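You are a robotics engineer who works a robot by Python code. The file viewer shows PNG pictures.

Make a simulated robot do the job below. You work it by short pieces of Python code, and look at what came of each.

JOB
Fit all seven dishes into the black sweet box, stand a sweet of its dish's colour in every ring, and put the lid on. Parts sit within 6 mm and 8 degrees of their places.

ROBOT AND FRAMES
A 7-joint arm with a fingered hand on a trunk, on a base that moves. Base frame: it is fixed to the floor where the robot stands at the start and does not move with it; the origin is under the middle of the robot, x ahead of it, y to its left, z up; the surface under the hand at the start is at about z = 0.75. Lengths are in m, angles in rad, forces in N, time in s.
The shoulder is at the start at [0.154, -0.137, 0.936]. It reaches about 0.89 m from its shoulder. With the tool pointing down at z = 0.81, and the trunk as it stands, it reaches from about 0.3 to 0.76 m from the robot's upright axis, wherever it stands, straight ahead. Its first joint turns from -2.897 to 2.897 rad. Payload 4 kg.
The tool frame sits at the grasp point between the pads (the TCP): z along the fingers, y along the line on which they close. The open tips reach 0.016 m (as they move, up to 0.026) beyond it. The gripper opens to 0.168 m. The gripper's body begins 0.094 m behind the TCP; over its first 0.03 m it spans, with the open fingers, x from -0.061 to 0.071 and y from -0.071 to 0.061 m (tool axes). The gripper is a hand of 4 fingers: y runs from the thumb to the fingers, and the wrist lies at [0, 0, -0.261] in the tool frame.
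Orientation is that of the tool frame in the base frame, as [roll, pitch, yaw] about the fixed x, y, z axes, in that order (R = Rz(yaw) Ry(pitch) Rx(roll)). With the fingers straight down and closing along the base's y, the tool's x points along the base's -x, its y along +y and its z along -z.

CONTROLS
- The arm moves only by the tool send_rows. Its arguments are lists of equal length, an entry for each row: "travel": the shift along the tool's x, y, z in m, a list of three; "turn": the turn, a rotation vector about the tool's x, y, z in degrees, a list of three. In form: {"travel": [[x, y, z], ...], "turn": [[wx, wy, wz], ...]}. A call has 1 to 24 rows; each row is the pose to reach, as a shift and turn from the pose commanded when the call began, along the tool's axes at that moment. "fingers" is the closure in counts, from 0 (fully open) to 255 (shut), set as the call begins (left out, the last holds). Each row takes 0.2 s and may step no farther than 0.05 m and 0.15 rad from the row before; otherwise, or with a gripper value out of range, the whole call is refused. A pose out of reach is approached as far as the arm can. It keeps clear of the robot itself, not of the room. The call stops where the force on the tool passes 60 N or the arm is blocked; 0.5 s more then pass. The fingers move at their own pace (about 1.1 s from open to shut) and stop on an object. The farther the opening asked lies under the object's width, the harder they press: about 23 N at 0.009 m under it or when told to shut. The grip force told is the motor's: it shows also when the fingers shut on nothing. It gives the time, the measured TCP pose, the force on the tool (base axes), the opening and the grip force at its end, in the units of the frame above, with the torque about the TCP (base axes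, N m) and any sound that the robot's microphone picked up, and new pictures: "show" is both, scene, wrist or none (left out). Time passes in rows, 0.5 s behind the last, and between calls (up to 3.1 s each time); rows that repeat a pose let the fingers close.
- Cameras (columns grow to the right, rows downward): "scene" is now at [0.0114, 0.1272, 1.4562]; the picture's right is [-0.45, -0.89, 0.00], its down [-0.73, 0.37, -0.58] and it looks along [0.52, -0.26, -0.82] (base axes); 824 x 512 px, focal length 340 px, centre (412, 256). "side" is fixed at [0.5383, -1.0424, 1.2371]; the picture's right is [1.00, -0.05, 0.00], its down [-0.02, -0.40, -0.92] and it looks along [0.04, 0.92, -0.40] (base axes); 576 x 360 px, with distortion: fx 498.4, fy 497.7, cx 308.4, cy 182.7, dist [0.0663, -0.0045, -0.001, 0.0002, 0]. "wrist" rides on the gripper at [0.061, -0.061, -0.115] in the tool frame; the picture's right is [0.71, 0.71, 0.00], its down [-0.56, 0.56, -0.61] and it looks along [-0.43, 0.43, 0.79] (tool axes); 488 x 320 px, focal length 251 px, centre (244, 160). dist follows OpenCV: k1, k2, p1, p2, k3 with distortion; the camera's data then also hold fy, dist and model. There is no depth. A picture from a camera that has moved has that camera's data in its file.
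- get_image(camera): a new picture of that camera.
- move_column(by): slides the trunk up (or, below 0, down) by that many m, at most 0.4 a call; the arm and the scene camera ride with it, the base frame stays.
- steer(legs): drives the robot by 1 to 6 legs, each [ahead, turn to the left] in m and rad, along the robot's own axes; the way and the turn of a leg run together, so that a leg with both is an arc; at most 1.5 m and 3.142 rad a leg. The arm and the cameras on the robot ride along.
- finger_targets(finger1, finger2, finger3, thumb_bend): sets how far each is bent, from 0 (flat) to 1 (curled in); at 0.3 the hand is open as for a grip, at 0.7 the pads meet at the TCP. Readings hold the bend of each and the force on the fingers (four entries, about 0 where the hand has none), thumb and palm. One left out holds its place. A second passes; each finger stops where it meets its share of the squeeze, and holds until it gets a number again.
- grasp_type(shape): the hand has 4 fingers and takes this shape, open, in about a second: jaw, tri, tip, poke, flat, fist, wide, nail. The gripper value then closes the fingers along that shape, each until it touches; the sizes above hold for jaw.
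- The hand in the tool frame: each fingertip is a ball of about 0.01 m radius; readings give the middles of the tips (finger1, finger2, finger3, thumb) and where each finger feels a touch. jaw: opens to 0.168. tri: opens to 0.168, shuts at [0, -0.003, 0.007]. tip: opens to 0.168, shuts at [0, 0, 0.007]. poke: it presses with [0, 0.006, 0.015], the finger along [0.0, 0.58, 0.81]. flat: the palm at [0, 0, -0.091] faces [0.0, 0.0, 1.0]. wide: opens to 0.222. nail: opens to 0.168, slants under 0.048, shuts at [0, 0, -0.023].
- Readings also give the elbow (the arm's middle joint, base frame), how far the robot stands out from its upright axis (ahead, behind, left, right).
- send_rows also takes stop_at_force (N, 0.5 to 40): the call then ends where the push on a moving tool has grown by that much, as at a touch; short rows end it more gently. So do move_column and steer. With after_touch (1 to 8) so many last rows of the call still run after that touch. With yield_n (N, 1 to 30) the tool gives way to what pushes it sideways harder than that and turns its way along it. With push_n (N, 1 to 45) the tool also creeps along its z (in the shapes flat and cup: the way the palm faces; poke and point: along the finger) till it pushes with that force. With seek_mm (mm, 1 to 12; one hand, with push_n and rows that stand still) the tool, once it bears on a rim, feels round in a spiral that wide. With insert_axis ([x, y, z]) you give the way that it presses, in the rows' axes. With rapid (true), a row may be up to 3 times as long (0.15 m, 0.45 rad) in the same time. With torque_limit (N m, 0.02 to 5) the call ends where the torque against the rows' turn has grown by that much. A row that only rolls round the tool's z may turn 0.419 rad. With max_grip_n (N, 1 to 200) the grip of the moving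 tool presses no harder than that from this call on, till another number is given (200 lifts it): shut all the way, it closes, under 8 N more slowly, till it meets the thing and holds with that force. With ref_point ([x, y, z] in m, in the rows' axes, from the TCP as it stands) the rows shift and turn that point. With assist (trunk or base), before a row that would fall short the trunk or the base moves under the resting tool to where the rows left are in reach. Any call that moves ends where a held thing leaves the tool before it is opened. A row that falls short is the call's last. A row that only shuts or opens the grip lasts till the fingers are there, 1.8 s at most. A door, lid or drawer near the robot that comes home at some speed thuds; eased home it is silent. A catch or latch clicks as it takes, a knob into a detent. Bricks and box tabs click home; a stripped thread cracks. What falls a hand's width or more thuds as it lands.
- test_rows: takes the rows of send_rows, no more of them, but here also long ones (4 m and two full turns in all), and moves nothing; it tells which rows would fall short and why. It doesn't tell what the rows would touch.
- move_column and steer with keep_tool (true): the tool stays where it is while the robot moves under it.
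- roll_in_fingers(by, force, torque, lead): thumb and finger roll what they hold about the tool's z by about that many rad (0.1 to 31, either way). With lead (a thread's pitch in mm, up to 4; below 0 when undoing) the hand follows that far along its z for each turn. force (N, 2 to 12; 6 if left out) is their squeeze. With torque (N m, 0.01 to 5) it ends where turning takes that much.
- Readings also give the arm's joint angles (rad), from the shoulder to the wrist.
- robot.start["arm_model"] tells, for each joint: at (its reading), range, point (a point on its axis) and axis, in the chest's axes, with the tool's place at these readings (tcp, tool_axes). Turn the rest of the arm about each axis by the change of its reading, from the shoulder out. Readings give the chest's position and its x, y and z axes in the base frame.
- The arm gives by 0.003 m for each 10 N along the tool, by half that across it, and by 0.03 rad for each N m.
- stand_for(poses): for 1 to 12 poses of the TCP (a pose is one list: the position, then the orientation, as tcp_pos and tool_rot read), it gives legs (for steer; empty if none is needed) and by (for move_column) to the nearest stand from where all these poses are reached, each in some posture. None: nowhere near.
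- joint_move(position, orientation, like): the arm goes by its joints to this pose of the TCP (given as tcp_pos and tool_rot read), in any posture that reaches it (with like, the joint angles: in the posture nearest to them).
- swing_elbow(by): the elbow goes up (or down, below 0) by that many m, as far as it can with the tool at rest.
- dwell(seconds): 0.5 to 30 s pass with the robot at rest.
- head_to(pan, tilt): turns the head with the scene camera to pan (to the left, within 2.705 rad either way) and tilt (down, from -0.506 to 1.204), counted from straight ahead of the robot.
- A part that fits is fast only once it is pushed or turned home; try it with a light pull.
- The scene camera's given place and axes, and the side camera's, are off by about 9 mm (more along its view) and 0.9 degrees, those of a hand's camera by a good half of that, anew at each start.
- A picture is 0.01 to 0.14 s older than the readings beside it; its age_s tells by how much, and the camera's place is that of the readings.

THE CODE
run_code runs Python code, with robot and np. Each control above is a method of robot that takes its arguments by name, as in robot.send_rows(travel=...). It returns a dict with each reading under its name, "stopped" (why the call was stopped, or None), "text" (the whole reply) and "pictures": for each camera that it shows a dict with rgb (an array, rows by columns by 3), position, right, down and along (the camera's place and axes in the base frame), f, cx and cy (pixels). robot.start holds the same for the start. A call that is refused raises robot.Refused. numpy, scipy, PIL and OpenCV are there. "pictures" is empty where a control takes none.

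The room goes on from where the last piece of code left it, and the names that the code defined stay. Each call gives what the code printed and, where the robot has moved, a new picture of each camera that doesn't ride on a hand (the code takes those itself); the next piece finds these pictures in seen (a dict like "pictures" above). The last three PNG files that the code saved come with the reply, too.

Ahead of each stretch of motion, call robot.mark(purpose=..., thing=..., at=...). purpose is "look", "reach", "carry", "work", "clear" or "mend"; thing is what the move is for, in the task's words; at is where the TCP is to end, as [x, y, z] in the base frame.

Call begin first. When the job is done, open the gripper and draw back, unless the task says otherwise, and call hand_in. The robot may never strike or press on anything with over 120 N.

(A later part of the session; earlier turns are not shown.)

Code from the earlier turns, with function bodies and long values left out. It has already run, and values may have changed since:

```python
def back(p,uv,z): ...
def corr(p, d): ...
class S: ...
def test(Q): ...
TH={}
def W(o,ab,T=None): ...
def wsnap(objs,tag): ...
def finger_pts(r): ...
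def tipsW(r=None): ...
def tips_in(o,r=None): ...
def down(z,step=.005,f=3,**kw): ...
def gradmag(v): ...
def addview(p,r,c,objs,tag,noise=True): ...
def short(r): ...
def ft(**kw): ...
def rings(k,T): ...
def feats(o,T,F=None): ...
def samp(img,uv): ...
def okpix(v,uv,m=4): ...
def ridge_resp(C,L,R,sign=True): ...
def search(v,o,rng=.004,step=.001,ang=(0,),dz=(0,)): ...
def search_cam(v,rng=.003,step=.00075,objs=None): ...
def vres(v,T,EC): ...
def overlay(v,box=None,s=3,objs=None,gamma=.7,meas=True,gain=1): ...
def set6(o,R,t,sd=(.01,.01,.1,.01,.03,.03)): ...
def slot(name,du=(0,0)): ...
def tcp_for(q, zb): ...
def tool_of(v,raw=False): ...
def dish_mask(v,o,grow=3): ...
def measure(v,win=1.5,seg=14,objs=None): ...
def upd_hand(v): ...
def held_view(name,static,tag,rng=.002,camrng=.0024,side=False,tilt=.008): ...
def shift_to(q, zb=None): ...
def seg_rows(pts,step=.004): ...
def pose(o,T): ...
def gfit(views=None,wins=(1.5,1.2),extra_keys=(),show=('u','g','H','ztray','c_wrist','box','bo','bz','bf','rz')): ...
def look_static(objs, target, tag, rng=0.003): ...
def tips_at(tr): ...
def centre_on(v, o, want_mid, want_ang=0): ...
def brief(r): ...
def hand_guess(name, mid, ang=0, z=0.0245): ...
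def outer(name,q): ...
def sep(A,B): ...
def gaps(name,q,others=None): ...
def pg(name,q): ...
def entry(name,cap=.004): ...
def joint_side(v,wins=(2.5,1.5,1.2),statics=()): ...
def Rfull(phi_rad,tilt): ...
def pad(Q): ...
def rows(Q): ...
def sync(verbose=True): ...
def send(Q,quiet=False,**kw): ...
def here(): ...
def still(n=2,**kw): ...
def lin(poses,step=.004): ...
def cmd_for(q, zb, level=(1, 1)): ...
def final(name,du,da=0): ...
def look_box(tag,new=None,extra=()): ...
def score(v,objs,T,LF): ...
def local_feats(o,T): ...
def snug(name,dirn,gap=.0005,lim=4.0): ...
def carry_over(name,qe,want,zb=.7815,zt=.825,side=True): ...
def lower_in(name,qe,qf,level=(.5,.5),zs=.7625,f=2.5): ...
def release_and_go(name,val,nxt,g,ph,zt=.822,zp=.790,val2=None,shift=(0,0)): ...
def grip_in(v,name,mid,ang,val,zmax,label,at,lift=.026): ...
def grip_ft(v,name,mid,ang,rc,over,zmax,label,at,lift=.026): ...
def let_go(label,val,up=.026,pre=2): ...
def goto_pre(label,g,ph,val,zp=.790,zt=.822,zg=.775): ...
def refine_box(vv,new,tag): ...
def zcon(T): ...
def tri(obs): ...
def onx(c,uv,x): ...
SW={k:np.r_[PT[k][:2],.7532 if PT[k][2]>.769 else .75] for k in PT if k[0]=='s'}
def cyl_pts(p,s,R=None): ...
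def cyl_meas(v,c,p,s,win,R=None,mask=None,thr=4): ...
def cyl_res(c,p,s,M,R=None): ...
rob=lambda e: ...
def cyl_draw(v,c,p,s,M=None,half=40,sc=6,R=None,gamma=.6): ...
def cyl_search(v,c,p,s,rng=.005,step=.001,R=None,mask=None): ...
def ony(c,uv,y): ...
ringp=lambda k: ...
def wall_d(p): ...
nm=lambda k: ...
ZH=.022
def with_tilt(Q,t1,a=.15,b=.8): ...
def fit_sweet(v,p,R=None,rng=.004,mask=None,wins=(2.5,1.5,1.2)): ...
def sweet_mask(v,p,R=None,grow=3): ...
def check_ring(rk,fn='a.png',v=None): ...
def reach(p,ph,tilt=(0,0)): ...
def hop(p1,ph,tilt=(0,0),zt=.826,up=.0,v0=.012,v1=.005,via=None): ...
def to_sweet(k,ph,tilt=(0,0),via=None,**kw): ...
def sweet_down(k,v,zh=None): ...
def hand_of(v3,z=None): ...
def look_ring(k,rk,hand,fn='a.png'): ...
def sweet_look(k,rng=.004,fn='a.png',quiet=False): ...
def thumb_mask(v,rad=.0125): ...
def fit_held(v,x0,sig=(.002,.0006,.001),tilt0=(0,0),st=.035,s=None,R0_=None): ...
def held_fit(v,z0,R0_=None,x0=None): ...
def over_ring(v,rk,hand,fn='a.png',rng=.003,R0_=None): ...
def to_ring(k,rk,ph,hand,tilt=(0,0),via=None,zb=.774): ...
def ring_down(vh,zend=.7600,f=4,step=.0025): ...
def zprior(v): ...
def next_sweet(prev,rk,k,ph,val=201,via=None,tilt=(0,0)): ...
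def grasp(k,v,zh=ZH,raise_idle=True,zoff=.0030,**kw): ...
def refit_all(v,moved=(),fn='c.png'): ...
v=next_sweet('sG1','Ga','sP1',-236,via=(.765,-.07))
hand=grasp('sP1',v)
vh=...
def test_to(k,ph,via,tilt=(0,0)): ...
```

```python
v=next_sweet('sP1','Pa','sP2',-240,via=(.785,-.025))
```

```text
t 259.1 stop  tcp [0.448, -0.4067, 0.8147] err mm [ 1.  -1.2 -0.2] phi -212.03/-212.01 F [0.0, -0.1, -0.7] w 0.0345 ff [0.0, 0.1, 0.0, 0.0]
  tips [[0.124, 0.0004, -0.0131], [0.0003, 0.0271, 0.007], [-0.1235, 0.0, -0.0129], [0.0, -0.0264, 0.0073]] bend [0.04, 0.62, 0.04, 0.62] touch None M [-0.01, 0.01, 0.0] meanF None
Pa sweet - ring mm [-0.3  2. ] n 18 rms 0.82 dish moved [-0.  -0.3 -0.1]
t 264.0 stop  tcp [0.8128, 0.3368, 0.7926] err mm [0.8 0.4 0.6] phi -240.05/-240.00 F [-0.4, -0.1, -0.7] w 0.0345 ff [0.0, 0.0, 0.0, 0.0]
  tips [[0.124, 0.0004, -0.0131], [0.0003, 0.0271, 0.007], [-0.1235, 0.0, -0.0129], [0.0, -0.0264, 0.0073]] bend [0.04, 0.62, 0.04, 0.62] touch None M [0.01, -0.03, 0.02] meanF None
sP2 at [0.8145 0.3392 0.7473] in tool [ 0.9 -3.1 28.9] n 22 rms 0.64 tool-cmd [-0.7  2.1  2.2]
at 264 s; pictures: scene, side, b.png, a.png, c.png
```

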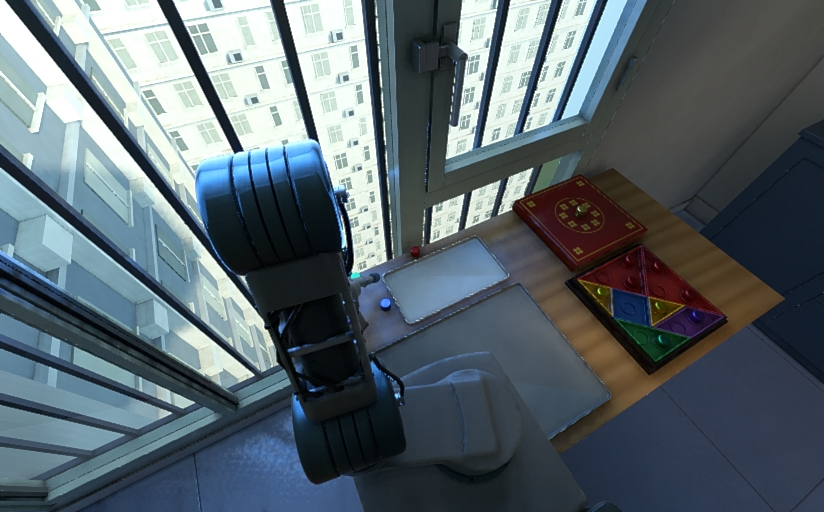

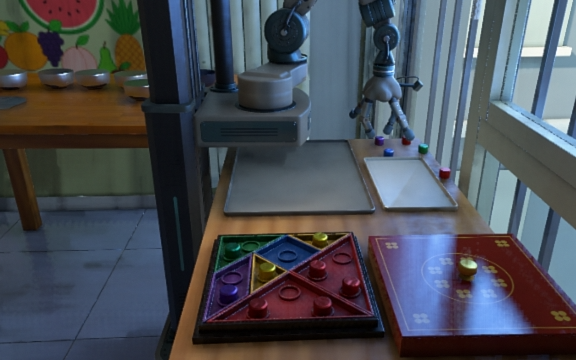

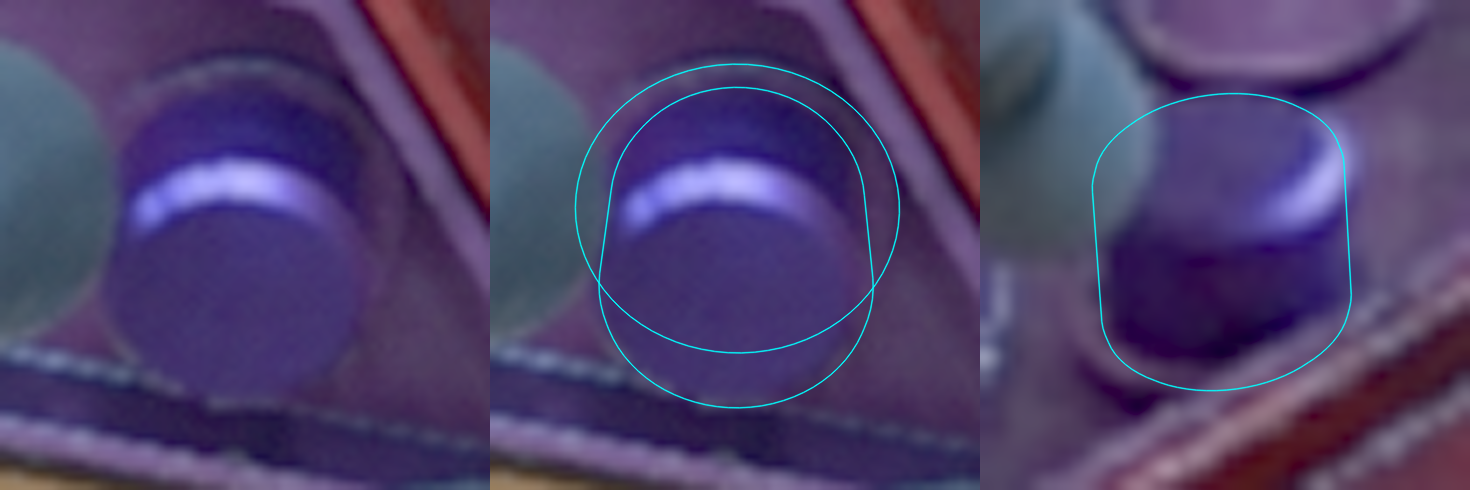

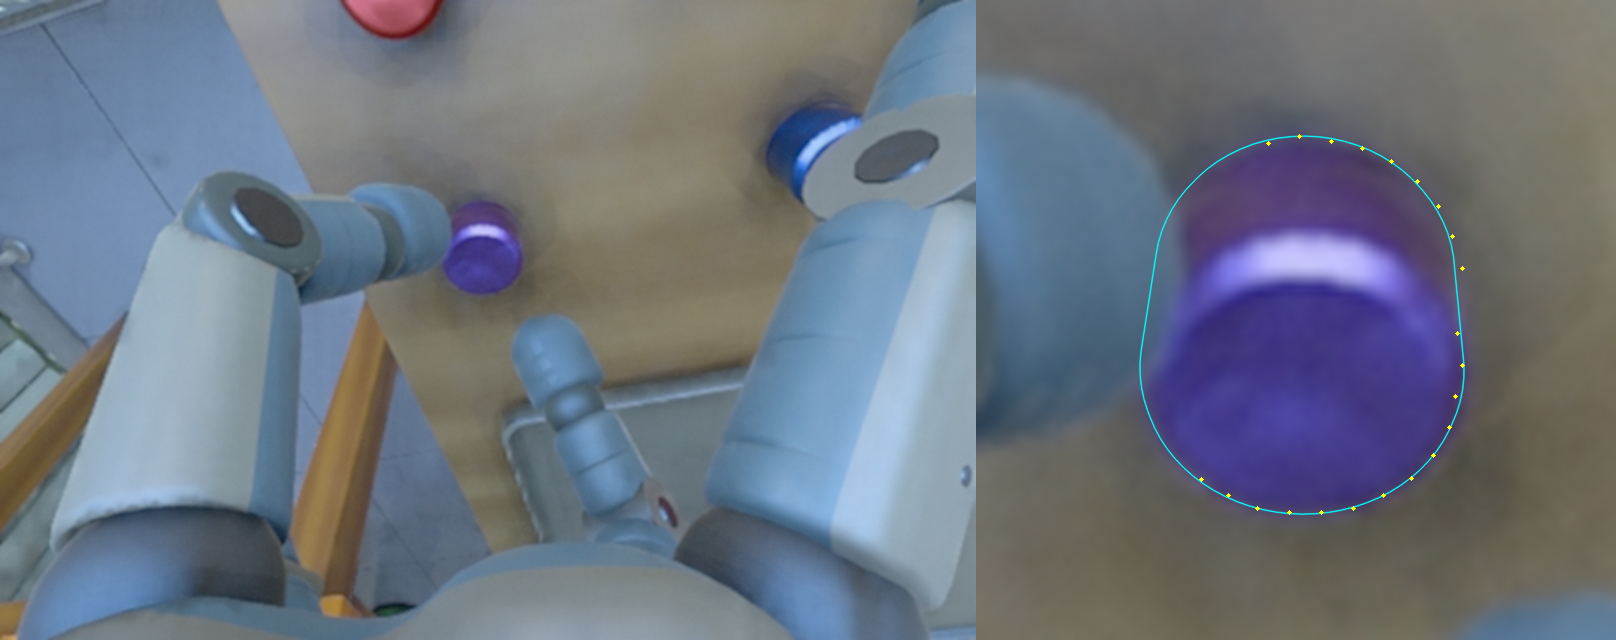

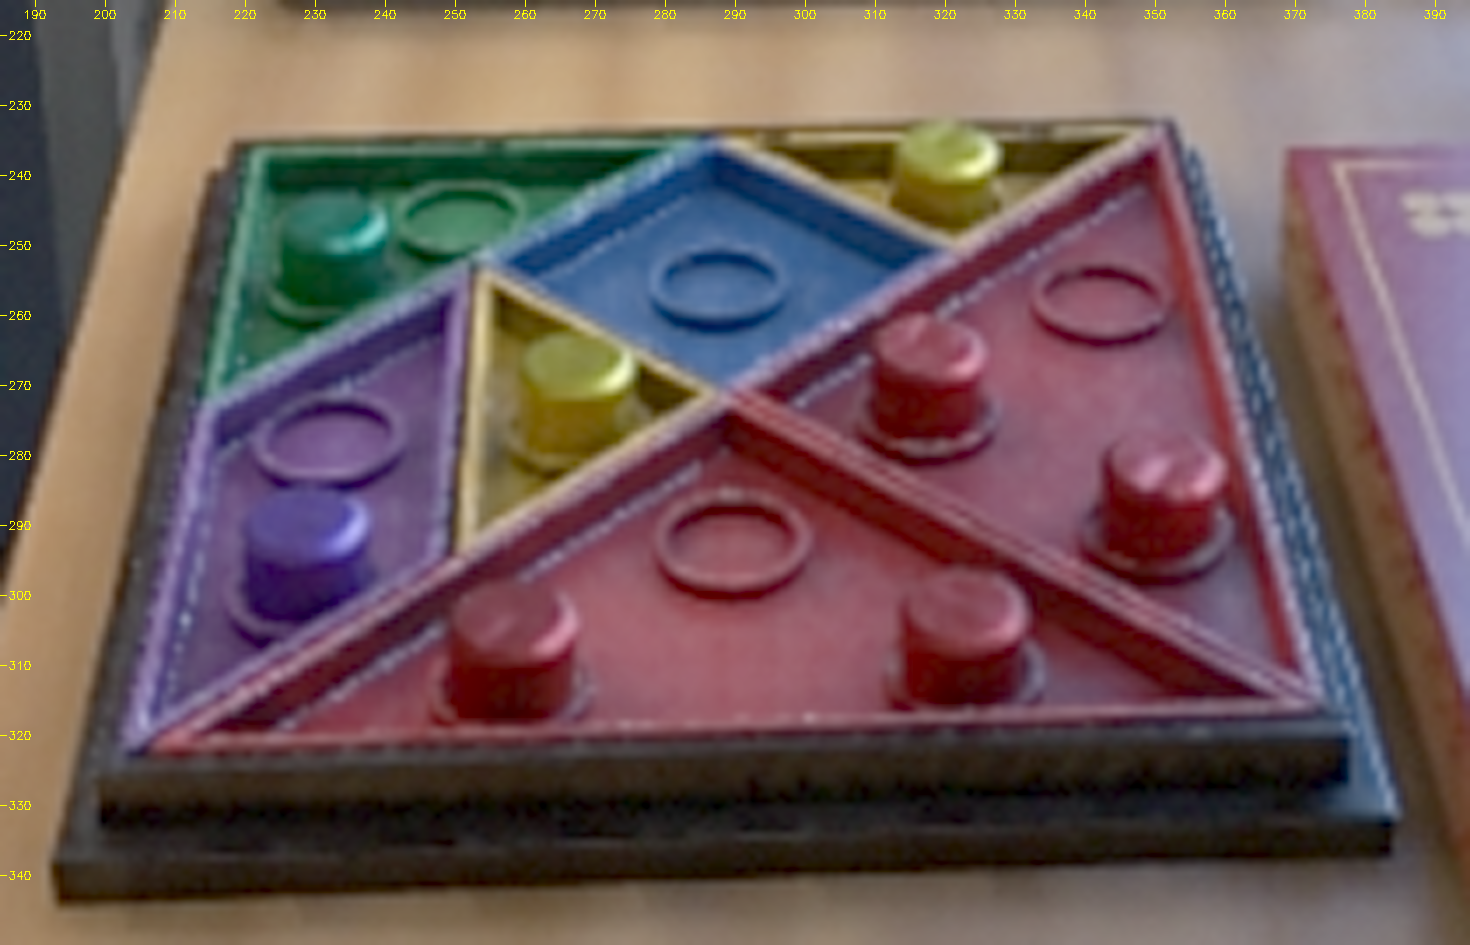

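```python
hand=grasp('sP2',v)
if hand is not None:
    r=to_ring('sP2','Pb',-211,hand,via=(.785,-.03))
    if not r['stopped']: vh=look_ring('sP2','Pb',hand)
```

```text
t 265.2 stop  tcp [0.8146, 0.338, 0.7713] err mm [-0.1  1.   0.3] phi -240.05/-240.00 F [0.4, -0.1, -0.2] w 0.0345 ff [0.0, 0.0, 0.0, 0.0]
sP2 at [0.8129 0.3396 0.7473] in tool [-1.  -0.3  7.9] n 21 rms 0.93 tool-cmd [-1.6  1.7  2.1]
t 266.5 stop  tcp [0.8144, 0.338, 0.7714] err mm [-0.3  1.   0.4] phi -240.05/-240.00 F [0.1, -0.3, 0.4] w 0.0238 ff [0.0, 4.4, 0.0, 4.4]
t 267.5 stop  tcp [0.8144, 0.338, 0.7714] err mm [-0.3  1.   0.4] phi -240.05/-240.00 F [-1.3, 0.3, 1.0] w 0.1144 ff [0.0, 4.3, 0.0, 4.2]
  tips [[0.1264, 0.0, -0.0152], [0.0001, 0.0212, 0.0062], [-0.1256, 0.0009, -0.0132], [-0.0003, -0.0207, 0.0062]] bend [0.02, 0.65, 0.04, 0.64] touch [None, [0.0015, 0.0132, 0.0057], None, [-0.0004, -0.013, 0.0062]] M [0.0, 0.02, 0.01] meanF [-0.1, -0.14, 0.19]
held [-0.4 -0.1 24.6] tilt [0.5 0.7] tips mid 0.2 n 28 rms px 0.28
t 272.4 stop  tcp [0.4478, -0.3514, 0.7972] err mm [ 0.8 -0.1 -1.4] phi -210.77/-211.00 F [0.3, 0.3, -0.2] w 0.1144 ff [0.1, 3.8, 0.0, 3.9]
  tips [[0.1264, 0.0, -0.0152], [0.0001, 0.0212, 0.0062], [-0.1256, 0.0009, -0.0132], [-0.0003, -0.0207, 0.0062]] bend [0.01, 0.65, 0.02, 0.64] touch [None, [0.0007, 0.0128, 0.0061], None, [-0.0014, -0.0137, 0.0058]] M [0.0, 0.01, 0.01] meanF None
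held [ 0.2 -0.4 24.1] tilt [0.8 0.6] tips mid -0.1 n 27 rms px 0.24
reg 7.89 85 dish moved [-0.2 -0.6 -0.2] tool-cmd [ 0.2  0.1 -1.4] tool-reading [-0.6  0.2]
ring-sweet now [-0.3  0.4] correct by [-0.1  0.2] bottom z 0.7728
at 272 s; pictures: scene, side, b.png, a.png
```

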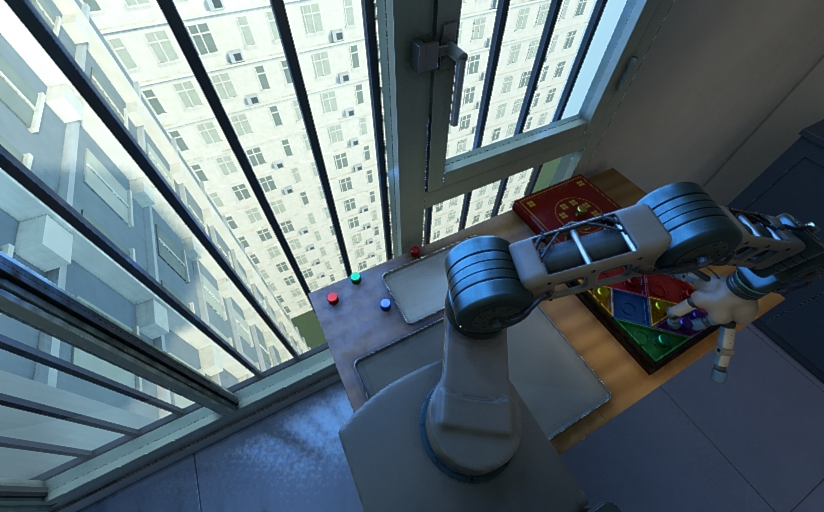

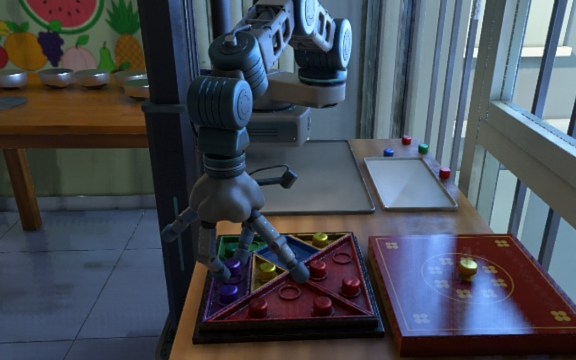

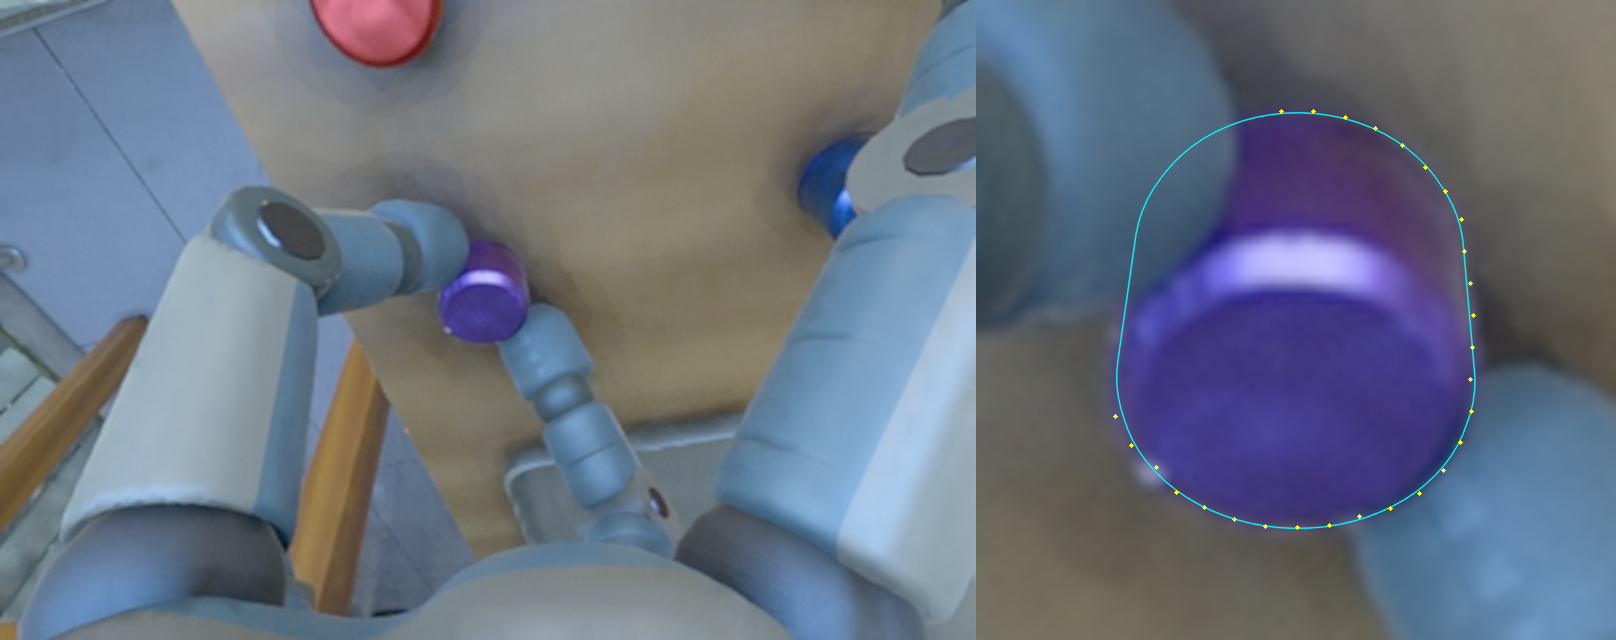

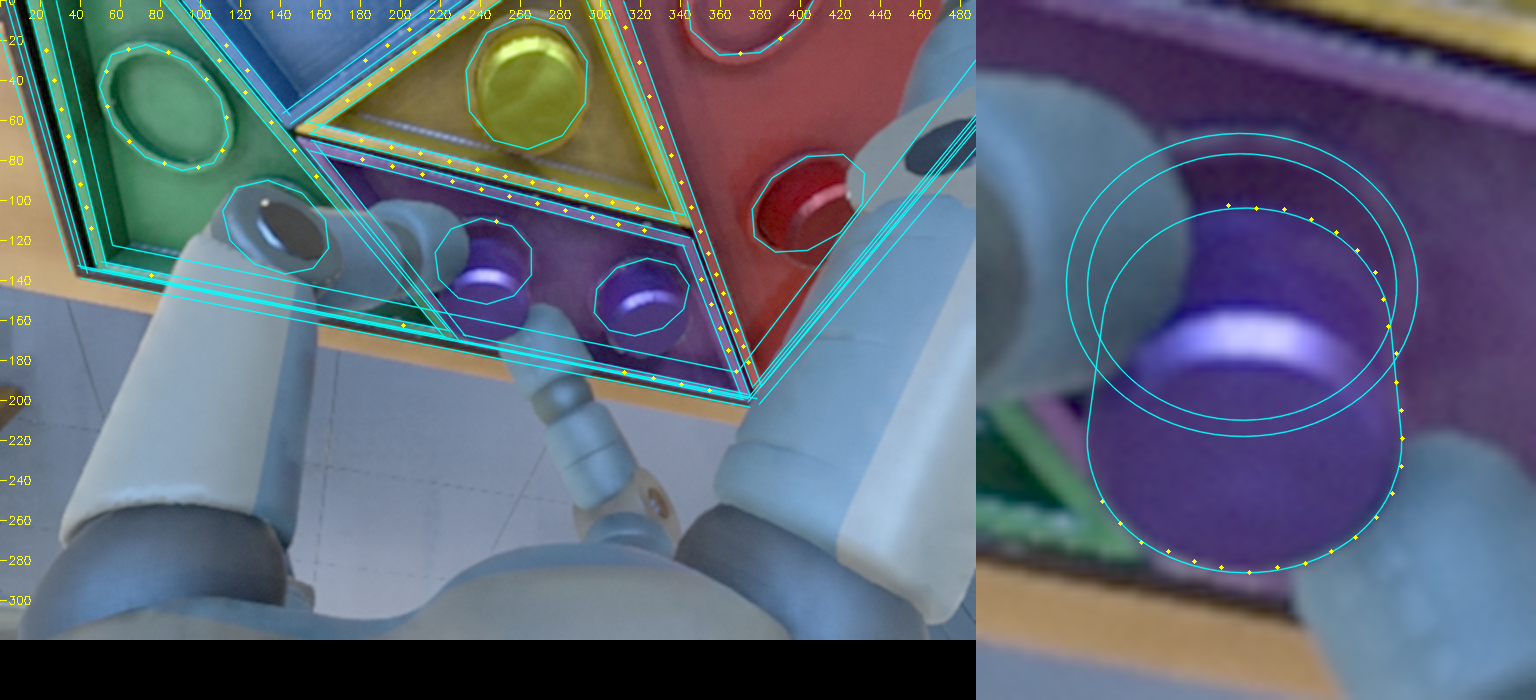

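```python
r=ring_down(vh,f=3)
for k,ph in (('sB',-100),('sR6',-90),('sR6',-270),('sG2',-90)): 
    if abs(ph-S.phi)<179: test_to(k,ph,(.785,-.025))
```

```text
t 274.6 stop stopped in row 7: the force on the tool changed by as much a tcp [0.4486, -0.3527, 0.7866] err mm [ 1.2 -1.   0.3] phi -210.94/-210.99 F [0.6, 0.3, 2.4] w 0.1144 ff [0.0, 4.5, 0.1, 4.6]
  tips [[0.1264, 0.0, -0.0152], [0.0, 0.0199, 0.0065], [-0.1256, 0.0009, -0.0132], [-0.0003, -0.0207, 0.0062]] bend [0.01, 0.65, 0.02, 0.64] touch [None, [0.0002, 0.013, 0.0057], None, [-0.0007, -0.0136, 0.0062]] M [-0.01, 0.02, 0.01] meanF None
bottom by the reading 0.7633
sB -100 20 rows
every row is in reach
fingertips at the last pose, as now bent (base frame): [[0.839, 0.353, 0.785], [0.837, 0.225, 0.764], [0.795, 0.106, 0.784], [0.796, 0.233, 0.764]]
sR6 -90 22 rows
every row is in reach
fingertips at the last pose, as now bent (base frame): [[0.891, 0.464, 0.785], [0.911, 0.338, 0.764], [0.891, 0.213, 0.784], [0.87, 0.338, 0.764]]
sR6 -270 22 rows
every row is in reach
fingertips at the last pose, as now bent (base frame): [[0.891, 0.212, 0.785], [0.871, 0.338, 0.764], [0.891, 0.463, 0.784], [0.912, 0.338, 0.764]]
sG2 -90 21 rows
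every row is in reach
fingertips at the last pose, as now bent (base frame): [[0.921, 0.392, 0.785], [0.941, 0.266, 0.764], [0.921, 0.141, 0.784], [0.9, 0.266, 0.764]]
at 275 s; pictures: scene, side
```

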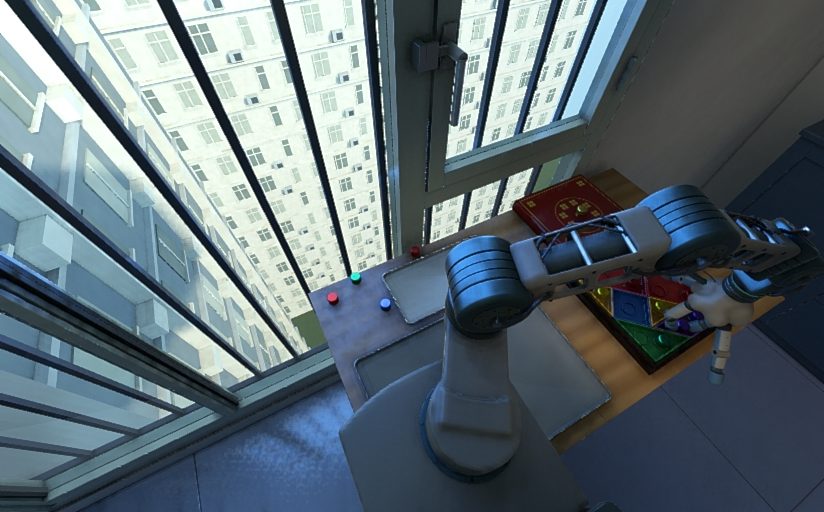

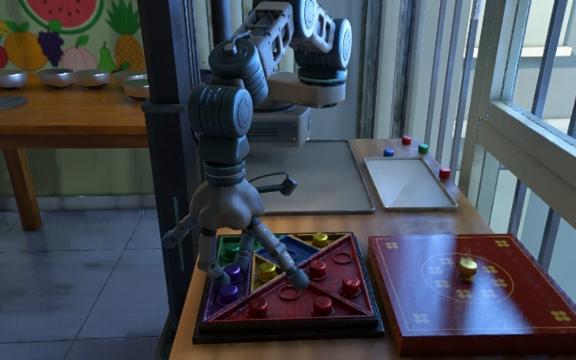

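```python
v=next_sweet('sP2','Pb','sB',-98,via=(.77,-.04))
```

```text
t 276.9 stop  tcp [0.4472, -0.3525, 0.8147] err mm [-0.2 -0.8 -1.6] phi -210.94/-210.99 F [-0.1, -0.3, 0.3] w 0.0363 ff [0.0, 0.1, 0.0, 0.1]
  tips [[0.1237, -0.0004, -0.0134], [0.0001, 0.0272, 0.0064], [-0.1241, -0.0001, -0.0136], [-0.0007, -0.0269, 0.0065]] bend [0.05, 0.62, 0.04, 0.61] touch None M [-0.01, 0.0, 0.03] meanF None
Pb sweet - ring mm [ 0.  -0.2] n 21 rms 0.94 dish moved [0.1 0.3 0. ]
t 281.1 stop  tcp [0.816, 0.2302, 0.7905] err mm [-1.4  1.1 -1.5] phi -98.01/-98.00 F [0.1, 0.0, 0.2] w 0.0364 ff [0.1, 0.0, 0.0, 0.0]
  tips [[0.1237, -0.0004, -0.0134], [0.0001, 0.0272, 0.0064], [-0.1241, -0.0001, -0.0136], [-0.0007, -0.0269, 0.0065]] bend [0.05, 0.62, 0.04, 0.61] touch None M [0.01, -0.03, 0.03] meanF None
sB at [0.8195 0.2289 0.7457] in tool [ 0.3  4.1 28.2] n 23 rms 0.76 tool-cmd [-2.   0.2 -0.1]
at 281 s; pictures: scene, side, b.png, a.png, c.png
```

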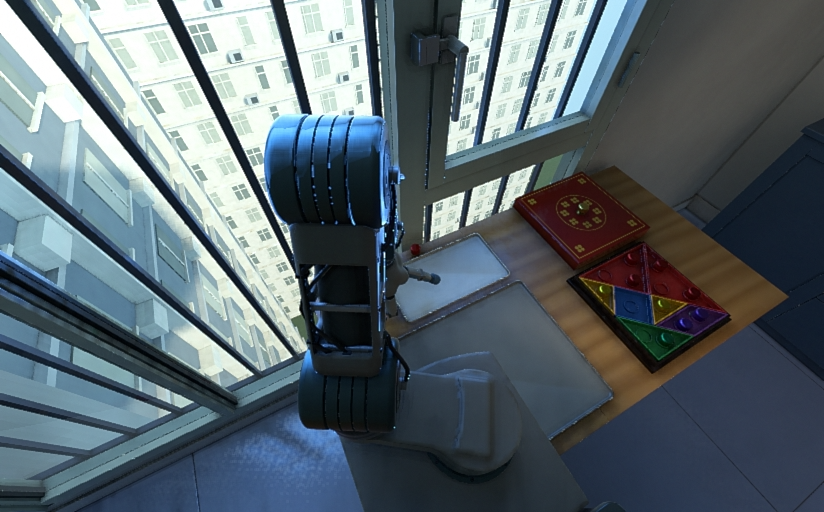

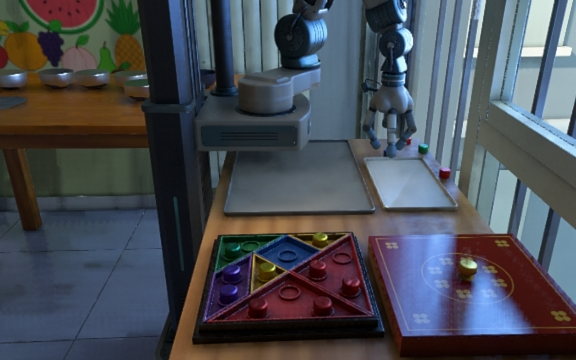

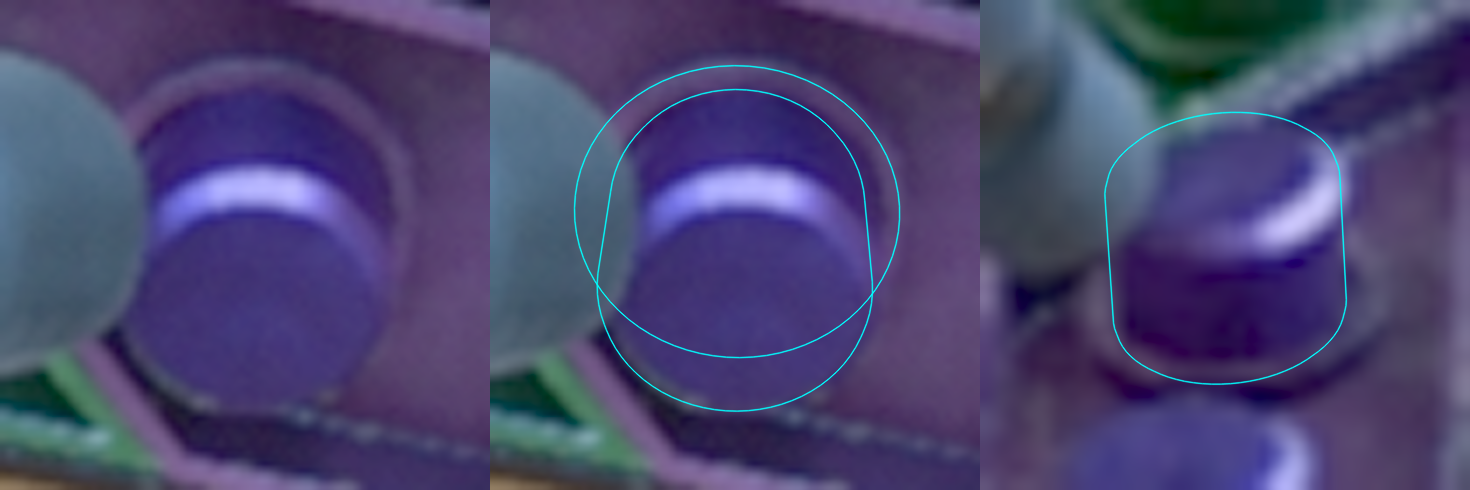

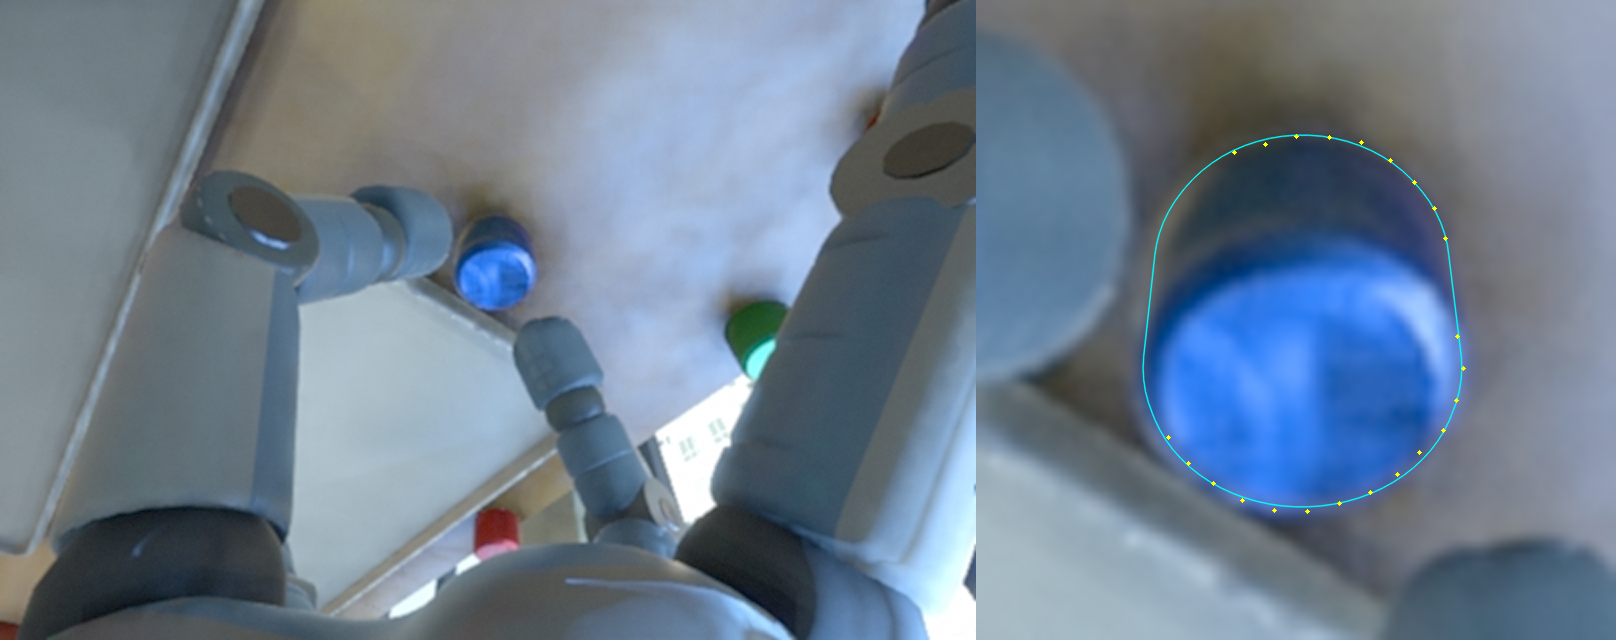

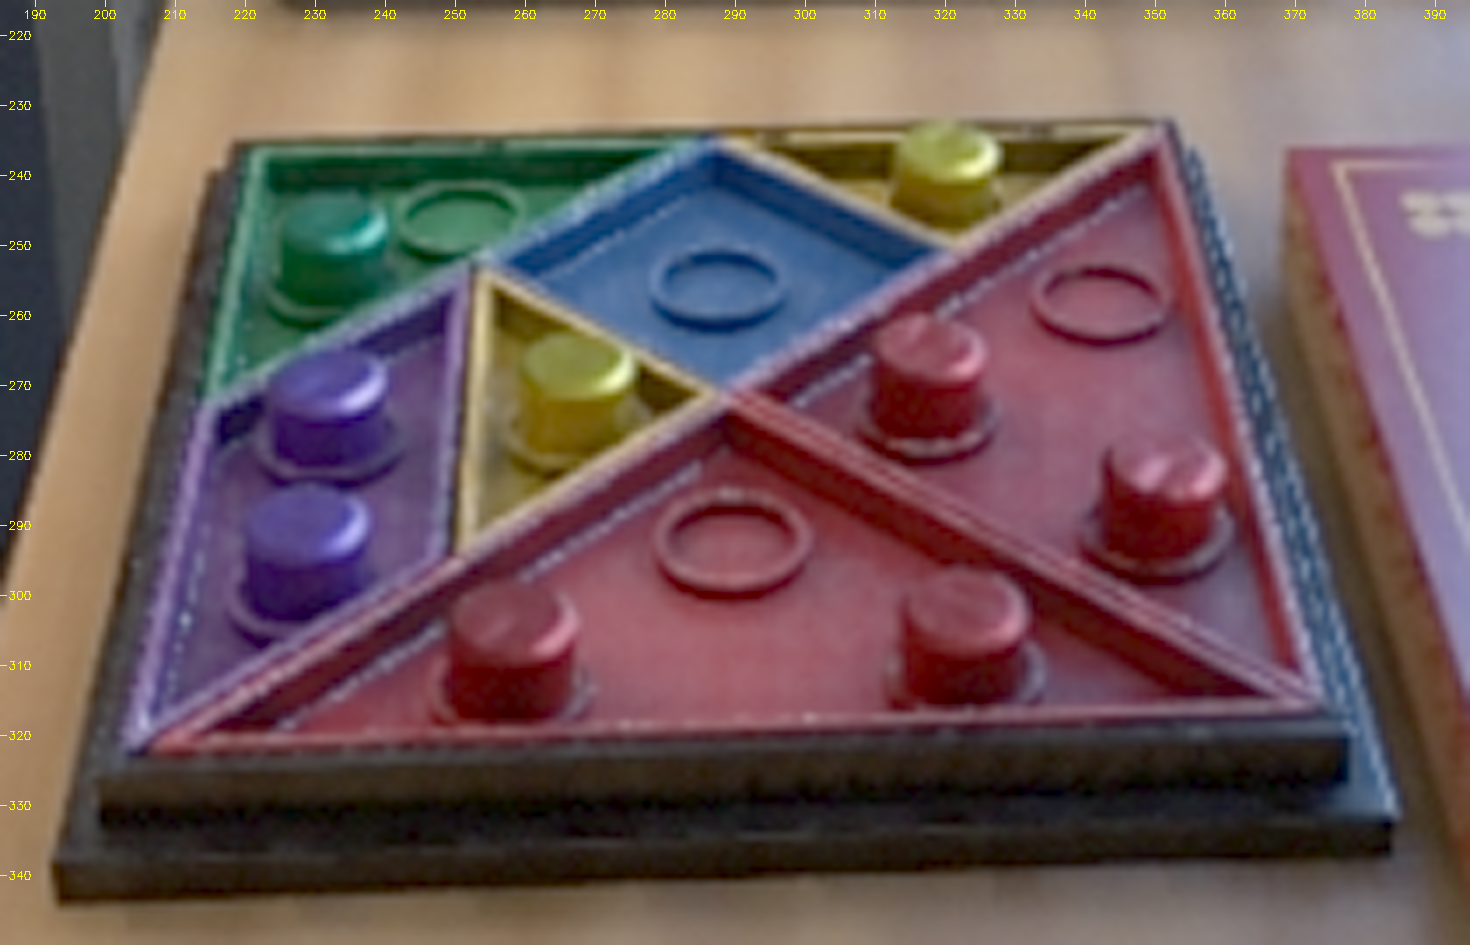

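```python
vB=v
hand=grasp('sB',v,fingers=222,max_grip_n=200)
if hand is not None:
    r=to_ring('sB','Ba',-108,hand,via=(.76,-.03))
    if not r['stopped']: vh=look_ring('sB','Ba',hand)
```

```text
t 282.4 stop  tcp [0.8207, 0.2286, 0.7698] err mm [-0.2 -0.2 -1.2] phi -98.18/-98.00 F [0.5, -1.2, 0.6] w 0.0364 ff [0.0, 0.0, 0.0, 0.0]
sB at [0.8209 0.2288 0.7461] in tool [0.5 0.6 7.4] n 18 rms 0.88 tool-cmd [-0.7 -0.4  0.5]
t 283.9 stop  tcp [0.8205, 0.2291, 0.7698] err mm [-0.4  0.3 -1.2] phi -98.18/-98.00 F [-0.2, 0.0, 0.4] w 0.0259 ff [0.1, 10.7, 0.0, 10.7]
t 284.8 stop  tcp [0.8205, 0.2291, 0.7699] err mm [-0.4  0.3 -1.1] phi -98.18/-98.00 F [0.9, -0.2, -0.1] w 0.1128 ff [0.0, 10.1, 0.0, 10.1]
  tips [[0.1254, -0.0005, -0.0136], [-0.0004, 0.0193, 0.0058], [-0.1246, 0.0001, -0.0135], [-0.0005, -0.0202, 0.0059]] bend [0.04, 0.66, 0.03, 0.64] touch [None, [0.0014, 0.0125, 0.0058], None, [-0.0006, -0.0137, 0.0061]] M [0.0, 0.0, 0.02] meanF [-0.22, -0.17, 0.05]
held [ 0.4 -0.4 23.9] tilt [ 0.8 -0.7] tips mid -0.5 n 25 rms px 0.40
t 288.9 stop  tcp [0.538, -0.2879, 0.7972] err mm [ 0.6  1.2 -0.7] phi -108.09/-108.00 F [-0.2, 0.4, -0.4] w 0.1133 ff [0.0, 9.9, 0.0, 9.9]
  tips [[0.1254, -0.0005, -0.0136], [-0.0005, 0.019, 0.0059], [-0.126, -0.0004, -0.0142], [-0.0005, -0.0202, 0.0059]] bend [0.03, 0.66, 0.01, 0.64] touch [None, [0.0012, 0.0131, 0.0056], None, [-0.001, -0.014, 0.0063]] M [-0.01, 0.01, 0.02] meanF None
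held [ 0.7 -0.5 23.5] tilt [ 0.6 -0.4] tips mid -0.5 n 25 rms px 0.29
reg 6.22 105 dish moved [ 0.2  0.2 -0. ] tool-cmd [0.3 1.8 0. ] tool-reading [-0.2  0.6]
ring-sweet now [ 0.6 -0.7] correct by [ 0.7 -0.1] bottom z 0.7743
at 289 s; pictures: scene, side, b.png, a.png
```

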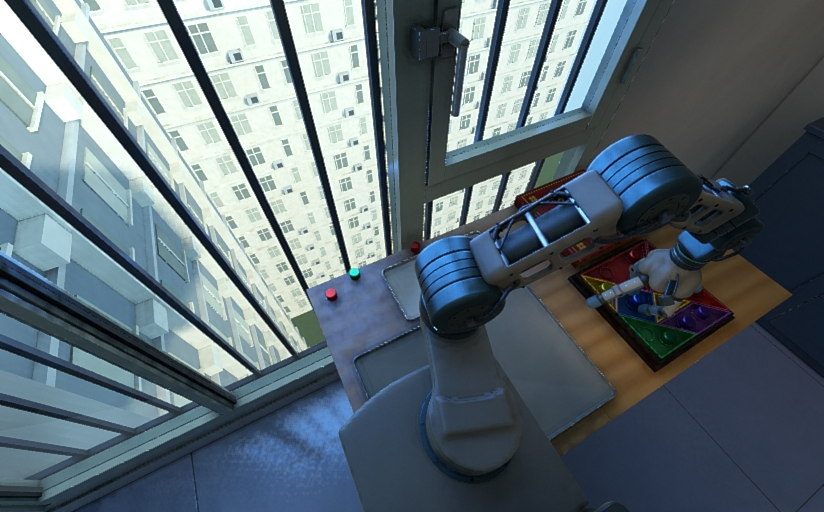

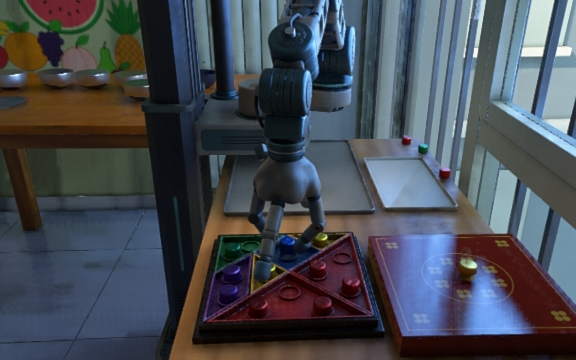

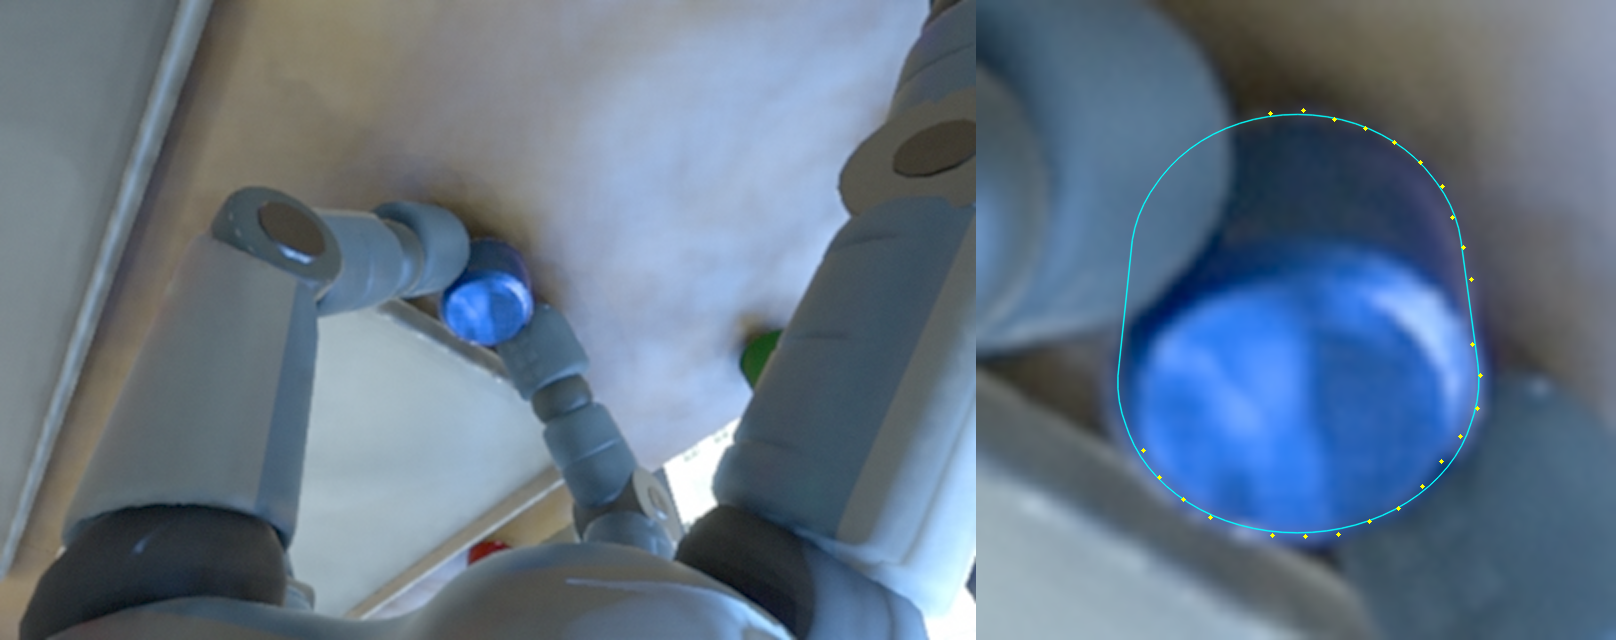

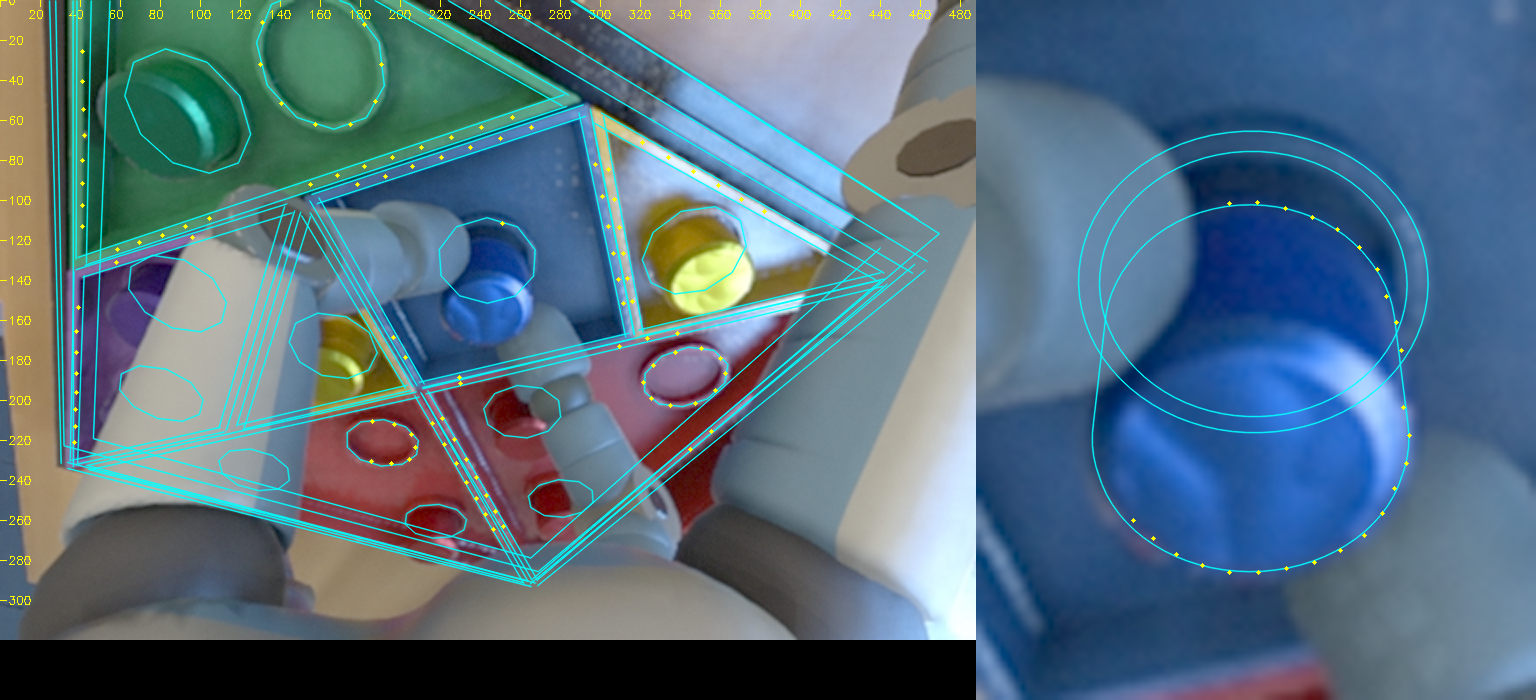

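```python
r=ring_down(vh)
print({k:r[k] for k in r if 'chest' in k or 'elbow' in k or 'joint' in k})
for p,ph,rr in S.log[-14:]: print(rr['clock'],p.round(3),[rr[k] for k in rr if 'chest' in k][:1])
test_to('sR6',-115,(.77,-.03))
```

```text
t 291.1 stop stopped in row 7: the force on the tool changed by as much a tcp [0.5373, -0.2894, 0.7859] err mm [-0.8 -0.4  0.9] phi -108.27/-108.00 F [-0.5, 0.4, 1.4] w 0.1133 ff [0.0, 10.5, 0.0, 10.4]
  tips [[0.1254, -0.0005, -0.0136], [-0.0005, 0.019, 0.0059], [-0.126, -0.0004, -0.0142], [-0.0005, -0.0202, 0.0059]] bend [0.03, 0.66, 0.01, 0.64] touch [None, [0.0013, 0.013, 0.0057], None, [-0.0011, -0.0138, 0.0053]] M [0.0, 0.01, -0.01] meanF None
bottom by the reading 0.7632
{'joint angles': [0.332, 1.456, 0.859, 1.363, 0.002, 0.918, -1.489], 'elbow': [0.5944, -0.048, 1.1907], "joints allow a turn about the tool's z of": [4.363, -1.396], 'chest position': [0.431, 0.2266, 1.0464], 'chest axes': [[0.9999, -0.0155, 0.0], [0.0155, 0.9999, 0.0], [0.0, 0.0, 1.0]]}
254.8 [ 0.446 -0.408  0.798] [[0.4318, 0.227, 1.0711]]
256.9 [ 0.447 -0.406  0.785] [[0.4318, 0.2271, 1.0711]]
259.1 [ 0.447 -0.406  0.815] [[0.4318, 0.2271, 1.0711]]
264.0 [0.812 0.336 0.792] [[0.4306, 0.2267, 1.0662]]
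265.2 [0.815 0.337 0.771] [[0.4306, 0.2272, 1.0701]]
266.5 [0.815 0.337 0.771] [[0.4305, 0.2272, 1.0701]]
272.4 [ 0.447 -0.351  0.799] [[0.4306, 0.2275, 1.0662]]
274.6 [ 0.447 -0.352  0.786] [[0.4306, 0.2275, 1.0662]]
276.9 [ 0.447 -0.352  0.816] [[0.4306, 0.2275, 1.0662]]
281.1 [0.817 0.229 0.792] [[0.4311, 0.2281, 1.0557]]
282.4 [0.821 0.229 0.771] [[0.4314, 0.2257, 1.0526]]
283.9 [0.821 0.229 0.771] [[0.4313, 0.2258, 1.0525]]
288.9 [ 0.537 -0.289  0.798] [[0.4311, 0.2265, 1.0464]]
291.1 [ 0.538 -0.289  0.785] [[0.431, 0.2266, 1.0464]]
sR6 -115 20 rows
every row is in reach
fingertips at the last pose, as now bent (base frame): [[0.944, 0.452, 0.785], [0.908, 0.33, 0.765], [0.838, 0.224, 0.785], [0.873, 0.347, 0.765]]
at 291 s; pictures: scene, side
```

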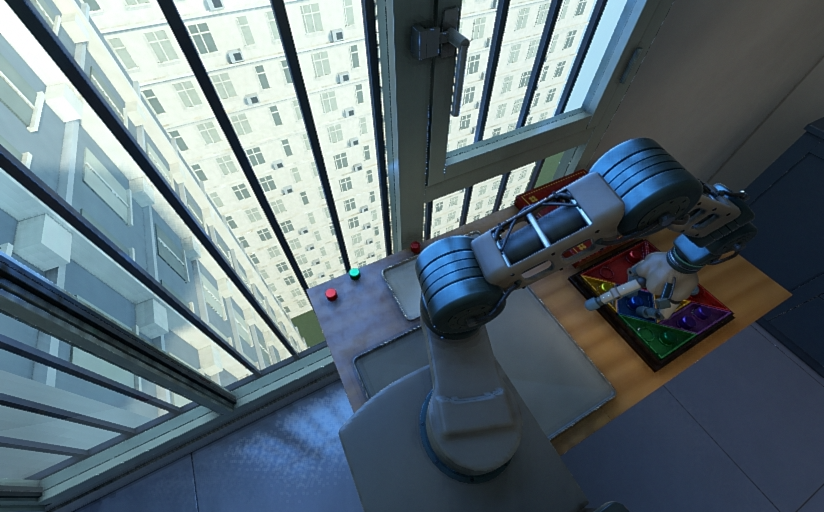

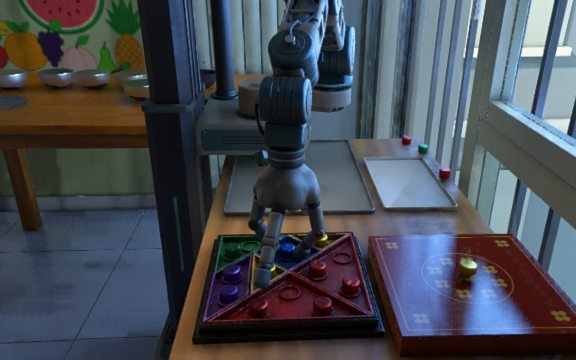

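```python
sc=corr(seen['scene'],TH['c_scene']) if 'c_scene' in TH else seen['scene']
print('window corner on the floor',back(sc,(237,407),0.0).round(3))
v=next_sweet('sB','Ba','sR6',-106,via=(.765,-.03))
```

```text
window corner on the floor [[1.044 0.836 0.   ]]
t 293.4 stop  tcp [0.5371, -0.2892, 0.8143] err mm [-1.  -0.2 -0.7] phi -108.27/-108.00 F [-0.6, 0.4, -0.2] w 0.0359 ff [0.0, 0.0, 0.0, 0.0]
  tips [[0.1243, -0.0006, -0.0123], [0.0002, 0.027, 0.0067], [-0.1233, 0.0005, -0.013], [0.0004, -0.0277, 0.0056]] bend [0.05, 0.62, 0.05, 0.61] touch None M [0.0, -0.03, 0.0] meanF None
Ba sweet - ring mm [-0.7  0.7] n 21 rms 1.11 dish moved [ 0.1 -0.1  0. ]
t 297.7 stop  tcp [0.8905, 0.3381, 0.7941] err mm [-1.3 -0.4  2.1] phi -106.43/-106.00 F [0.5, -0.1, 0.6] w 0.0359 ff [0.0, 0.0, 0.0, 0.1]
  tips [[0.1243, -0.0006, -0.0123], [0.0002, 0.027, 0.0067], [-0.1233, 0.0005, -0.013], [0.0004, -0.0277, 0.0056]] bend [0.05, 0.62, 0.05, 0.61] touch None M [0.01, -0.02, 0.0] meanF None
sR6 at [0.8929 0.339  0.7474] in tool [ 1.4  3.3 28.9] n 25 rms 0.78 tool-cmd [-2.4  0.1  2.4]
at 298 s; pictures: scene, side, b.png, a.png, c.png
```

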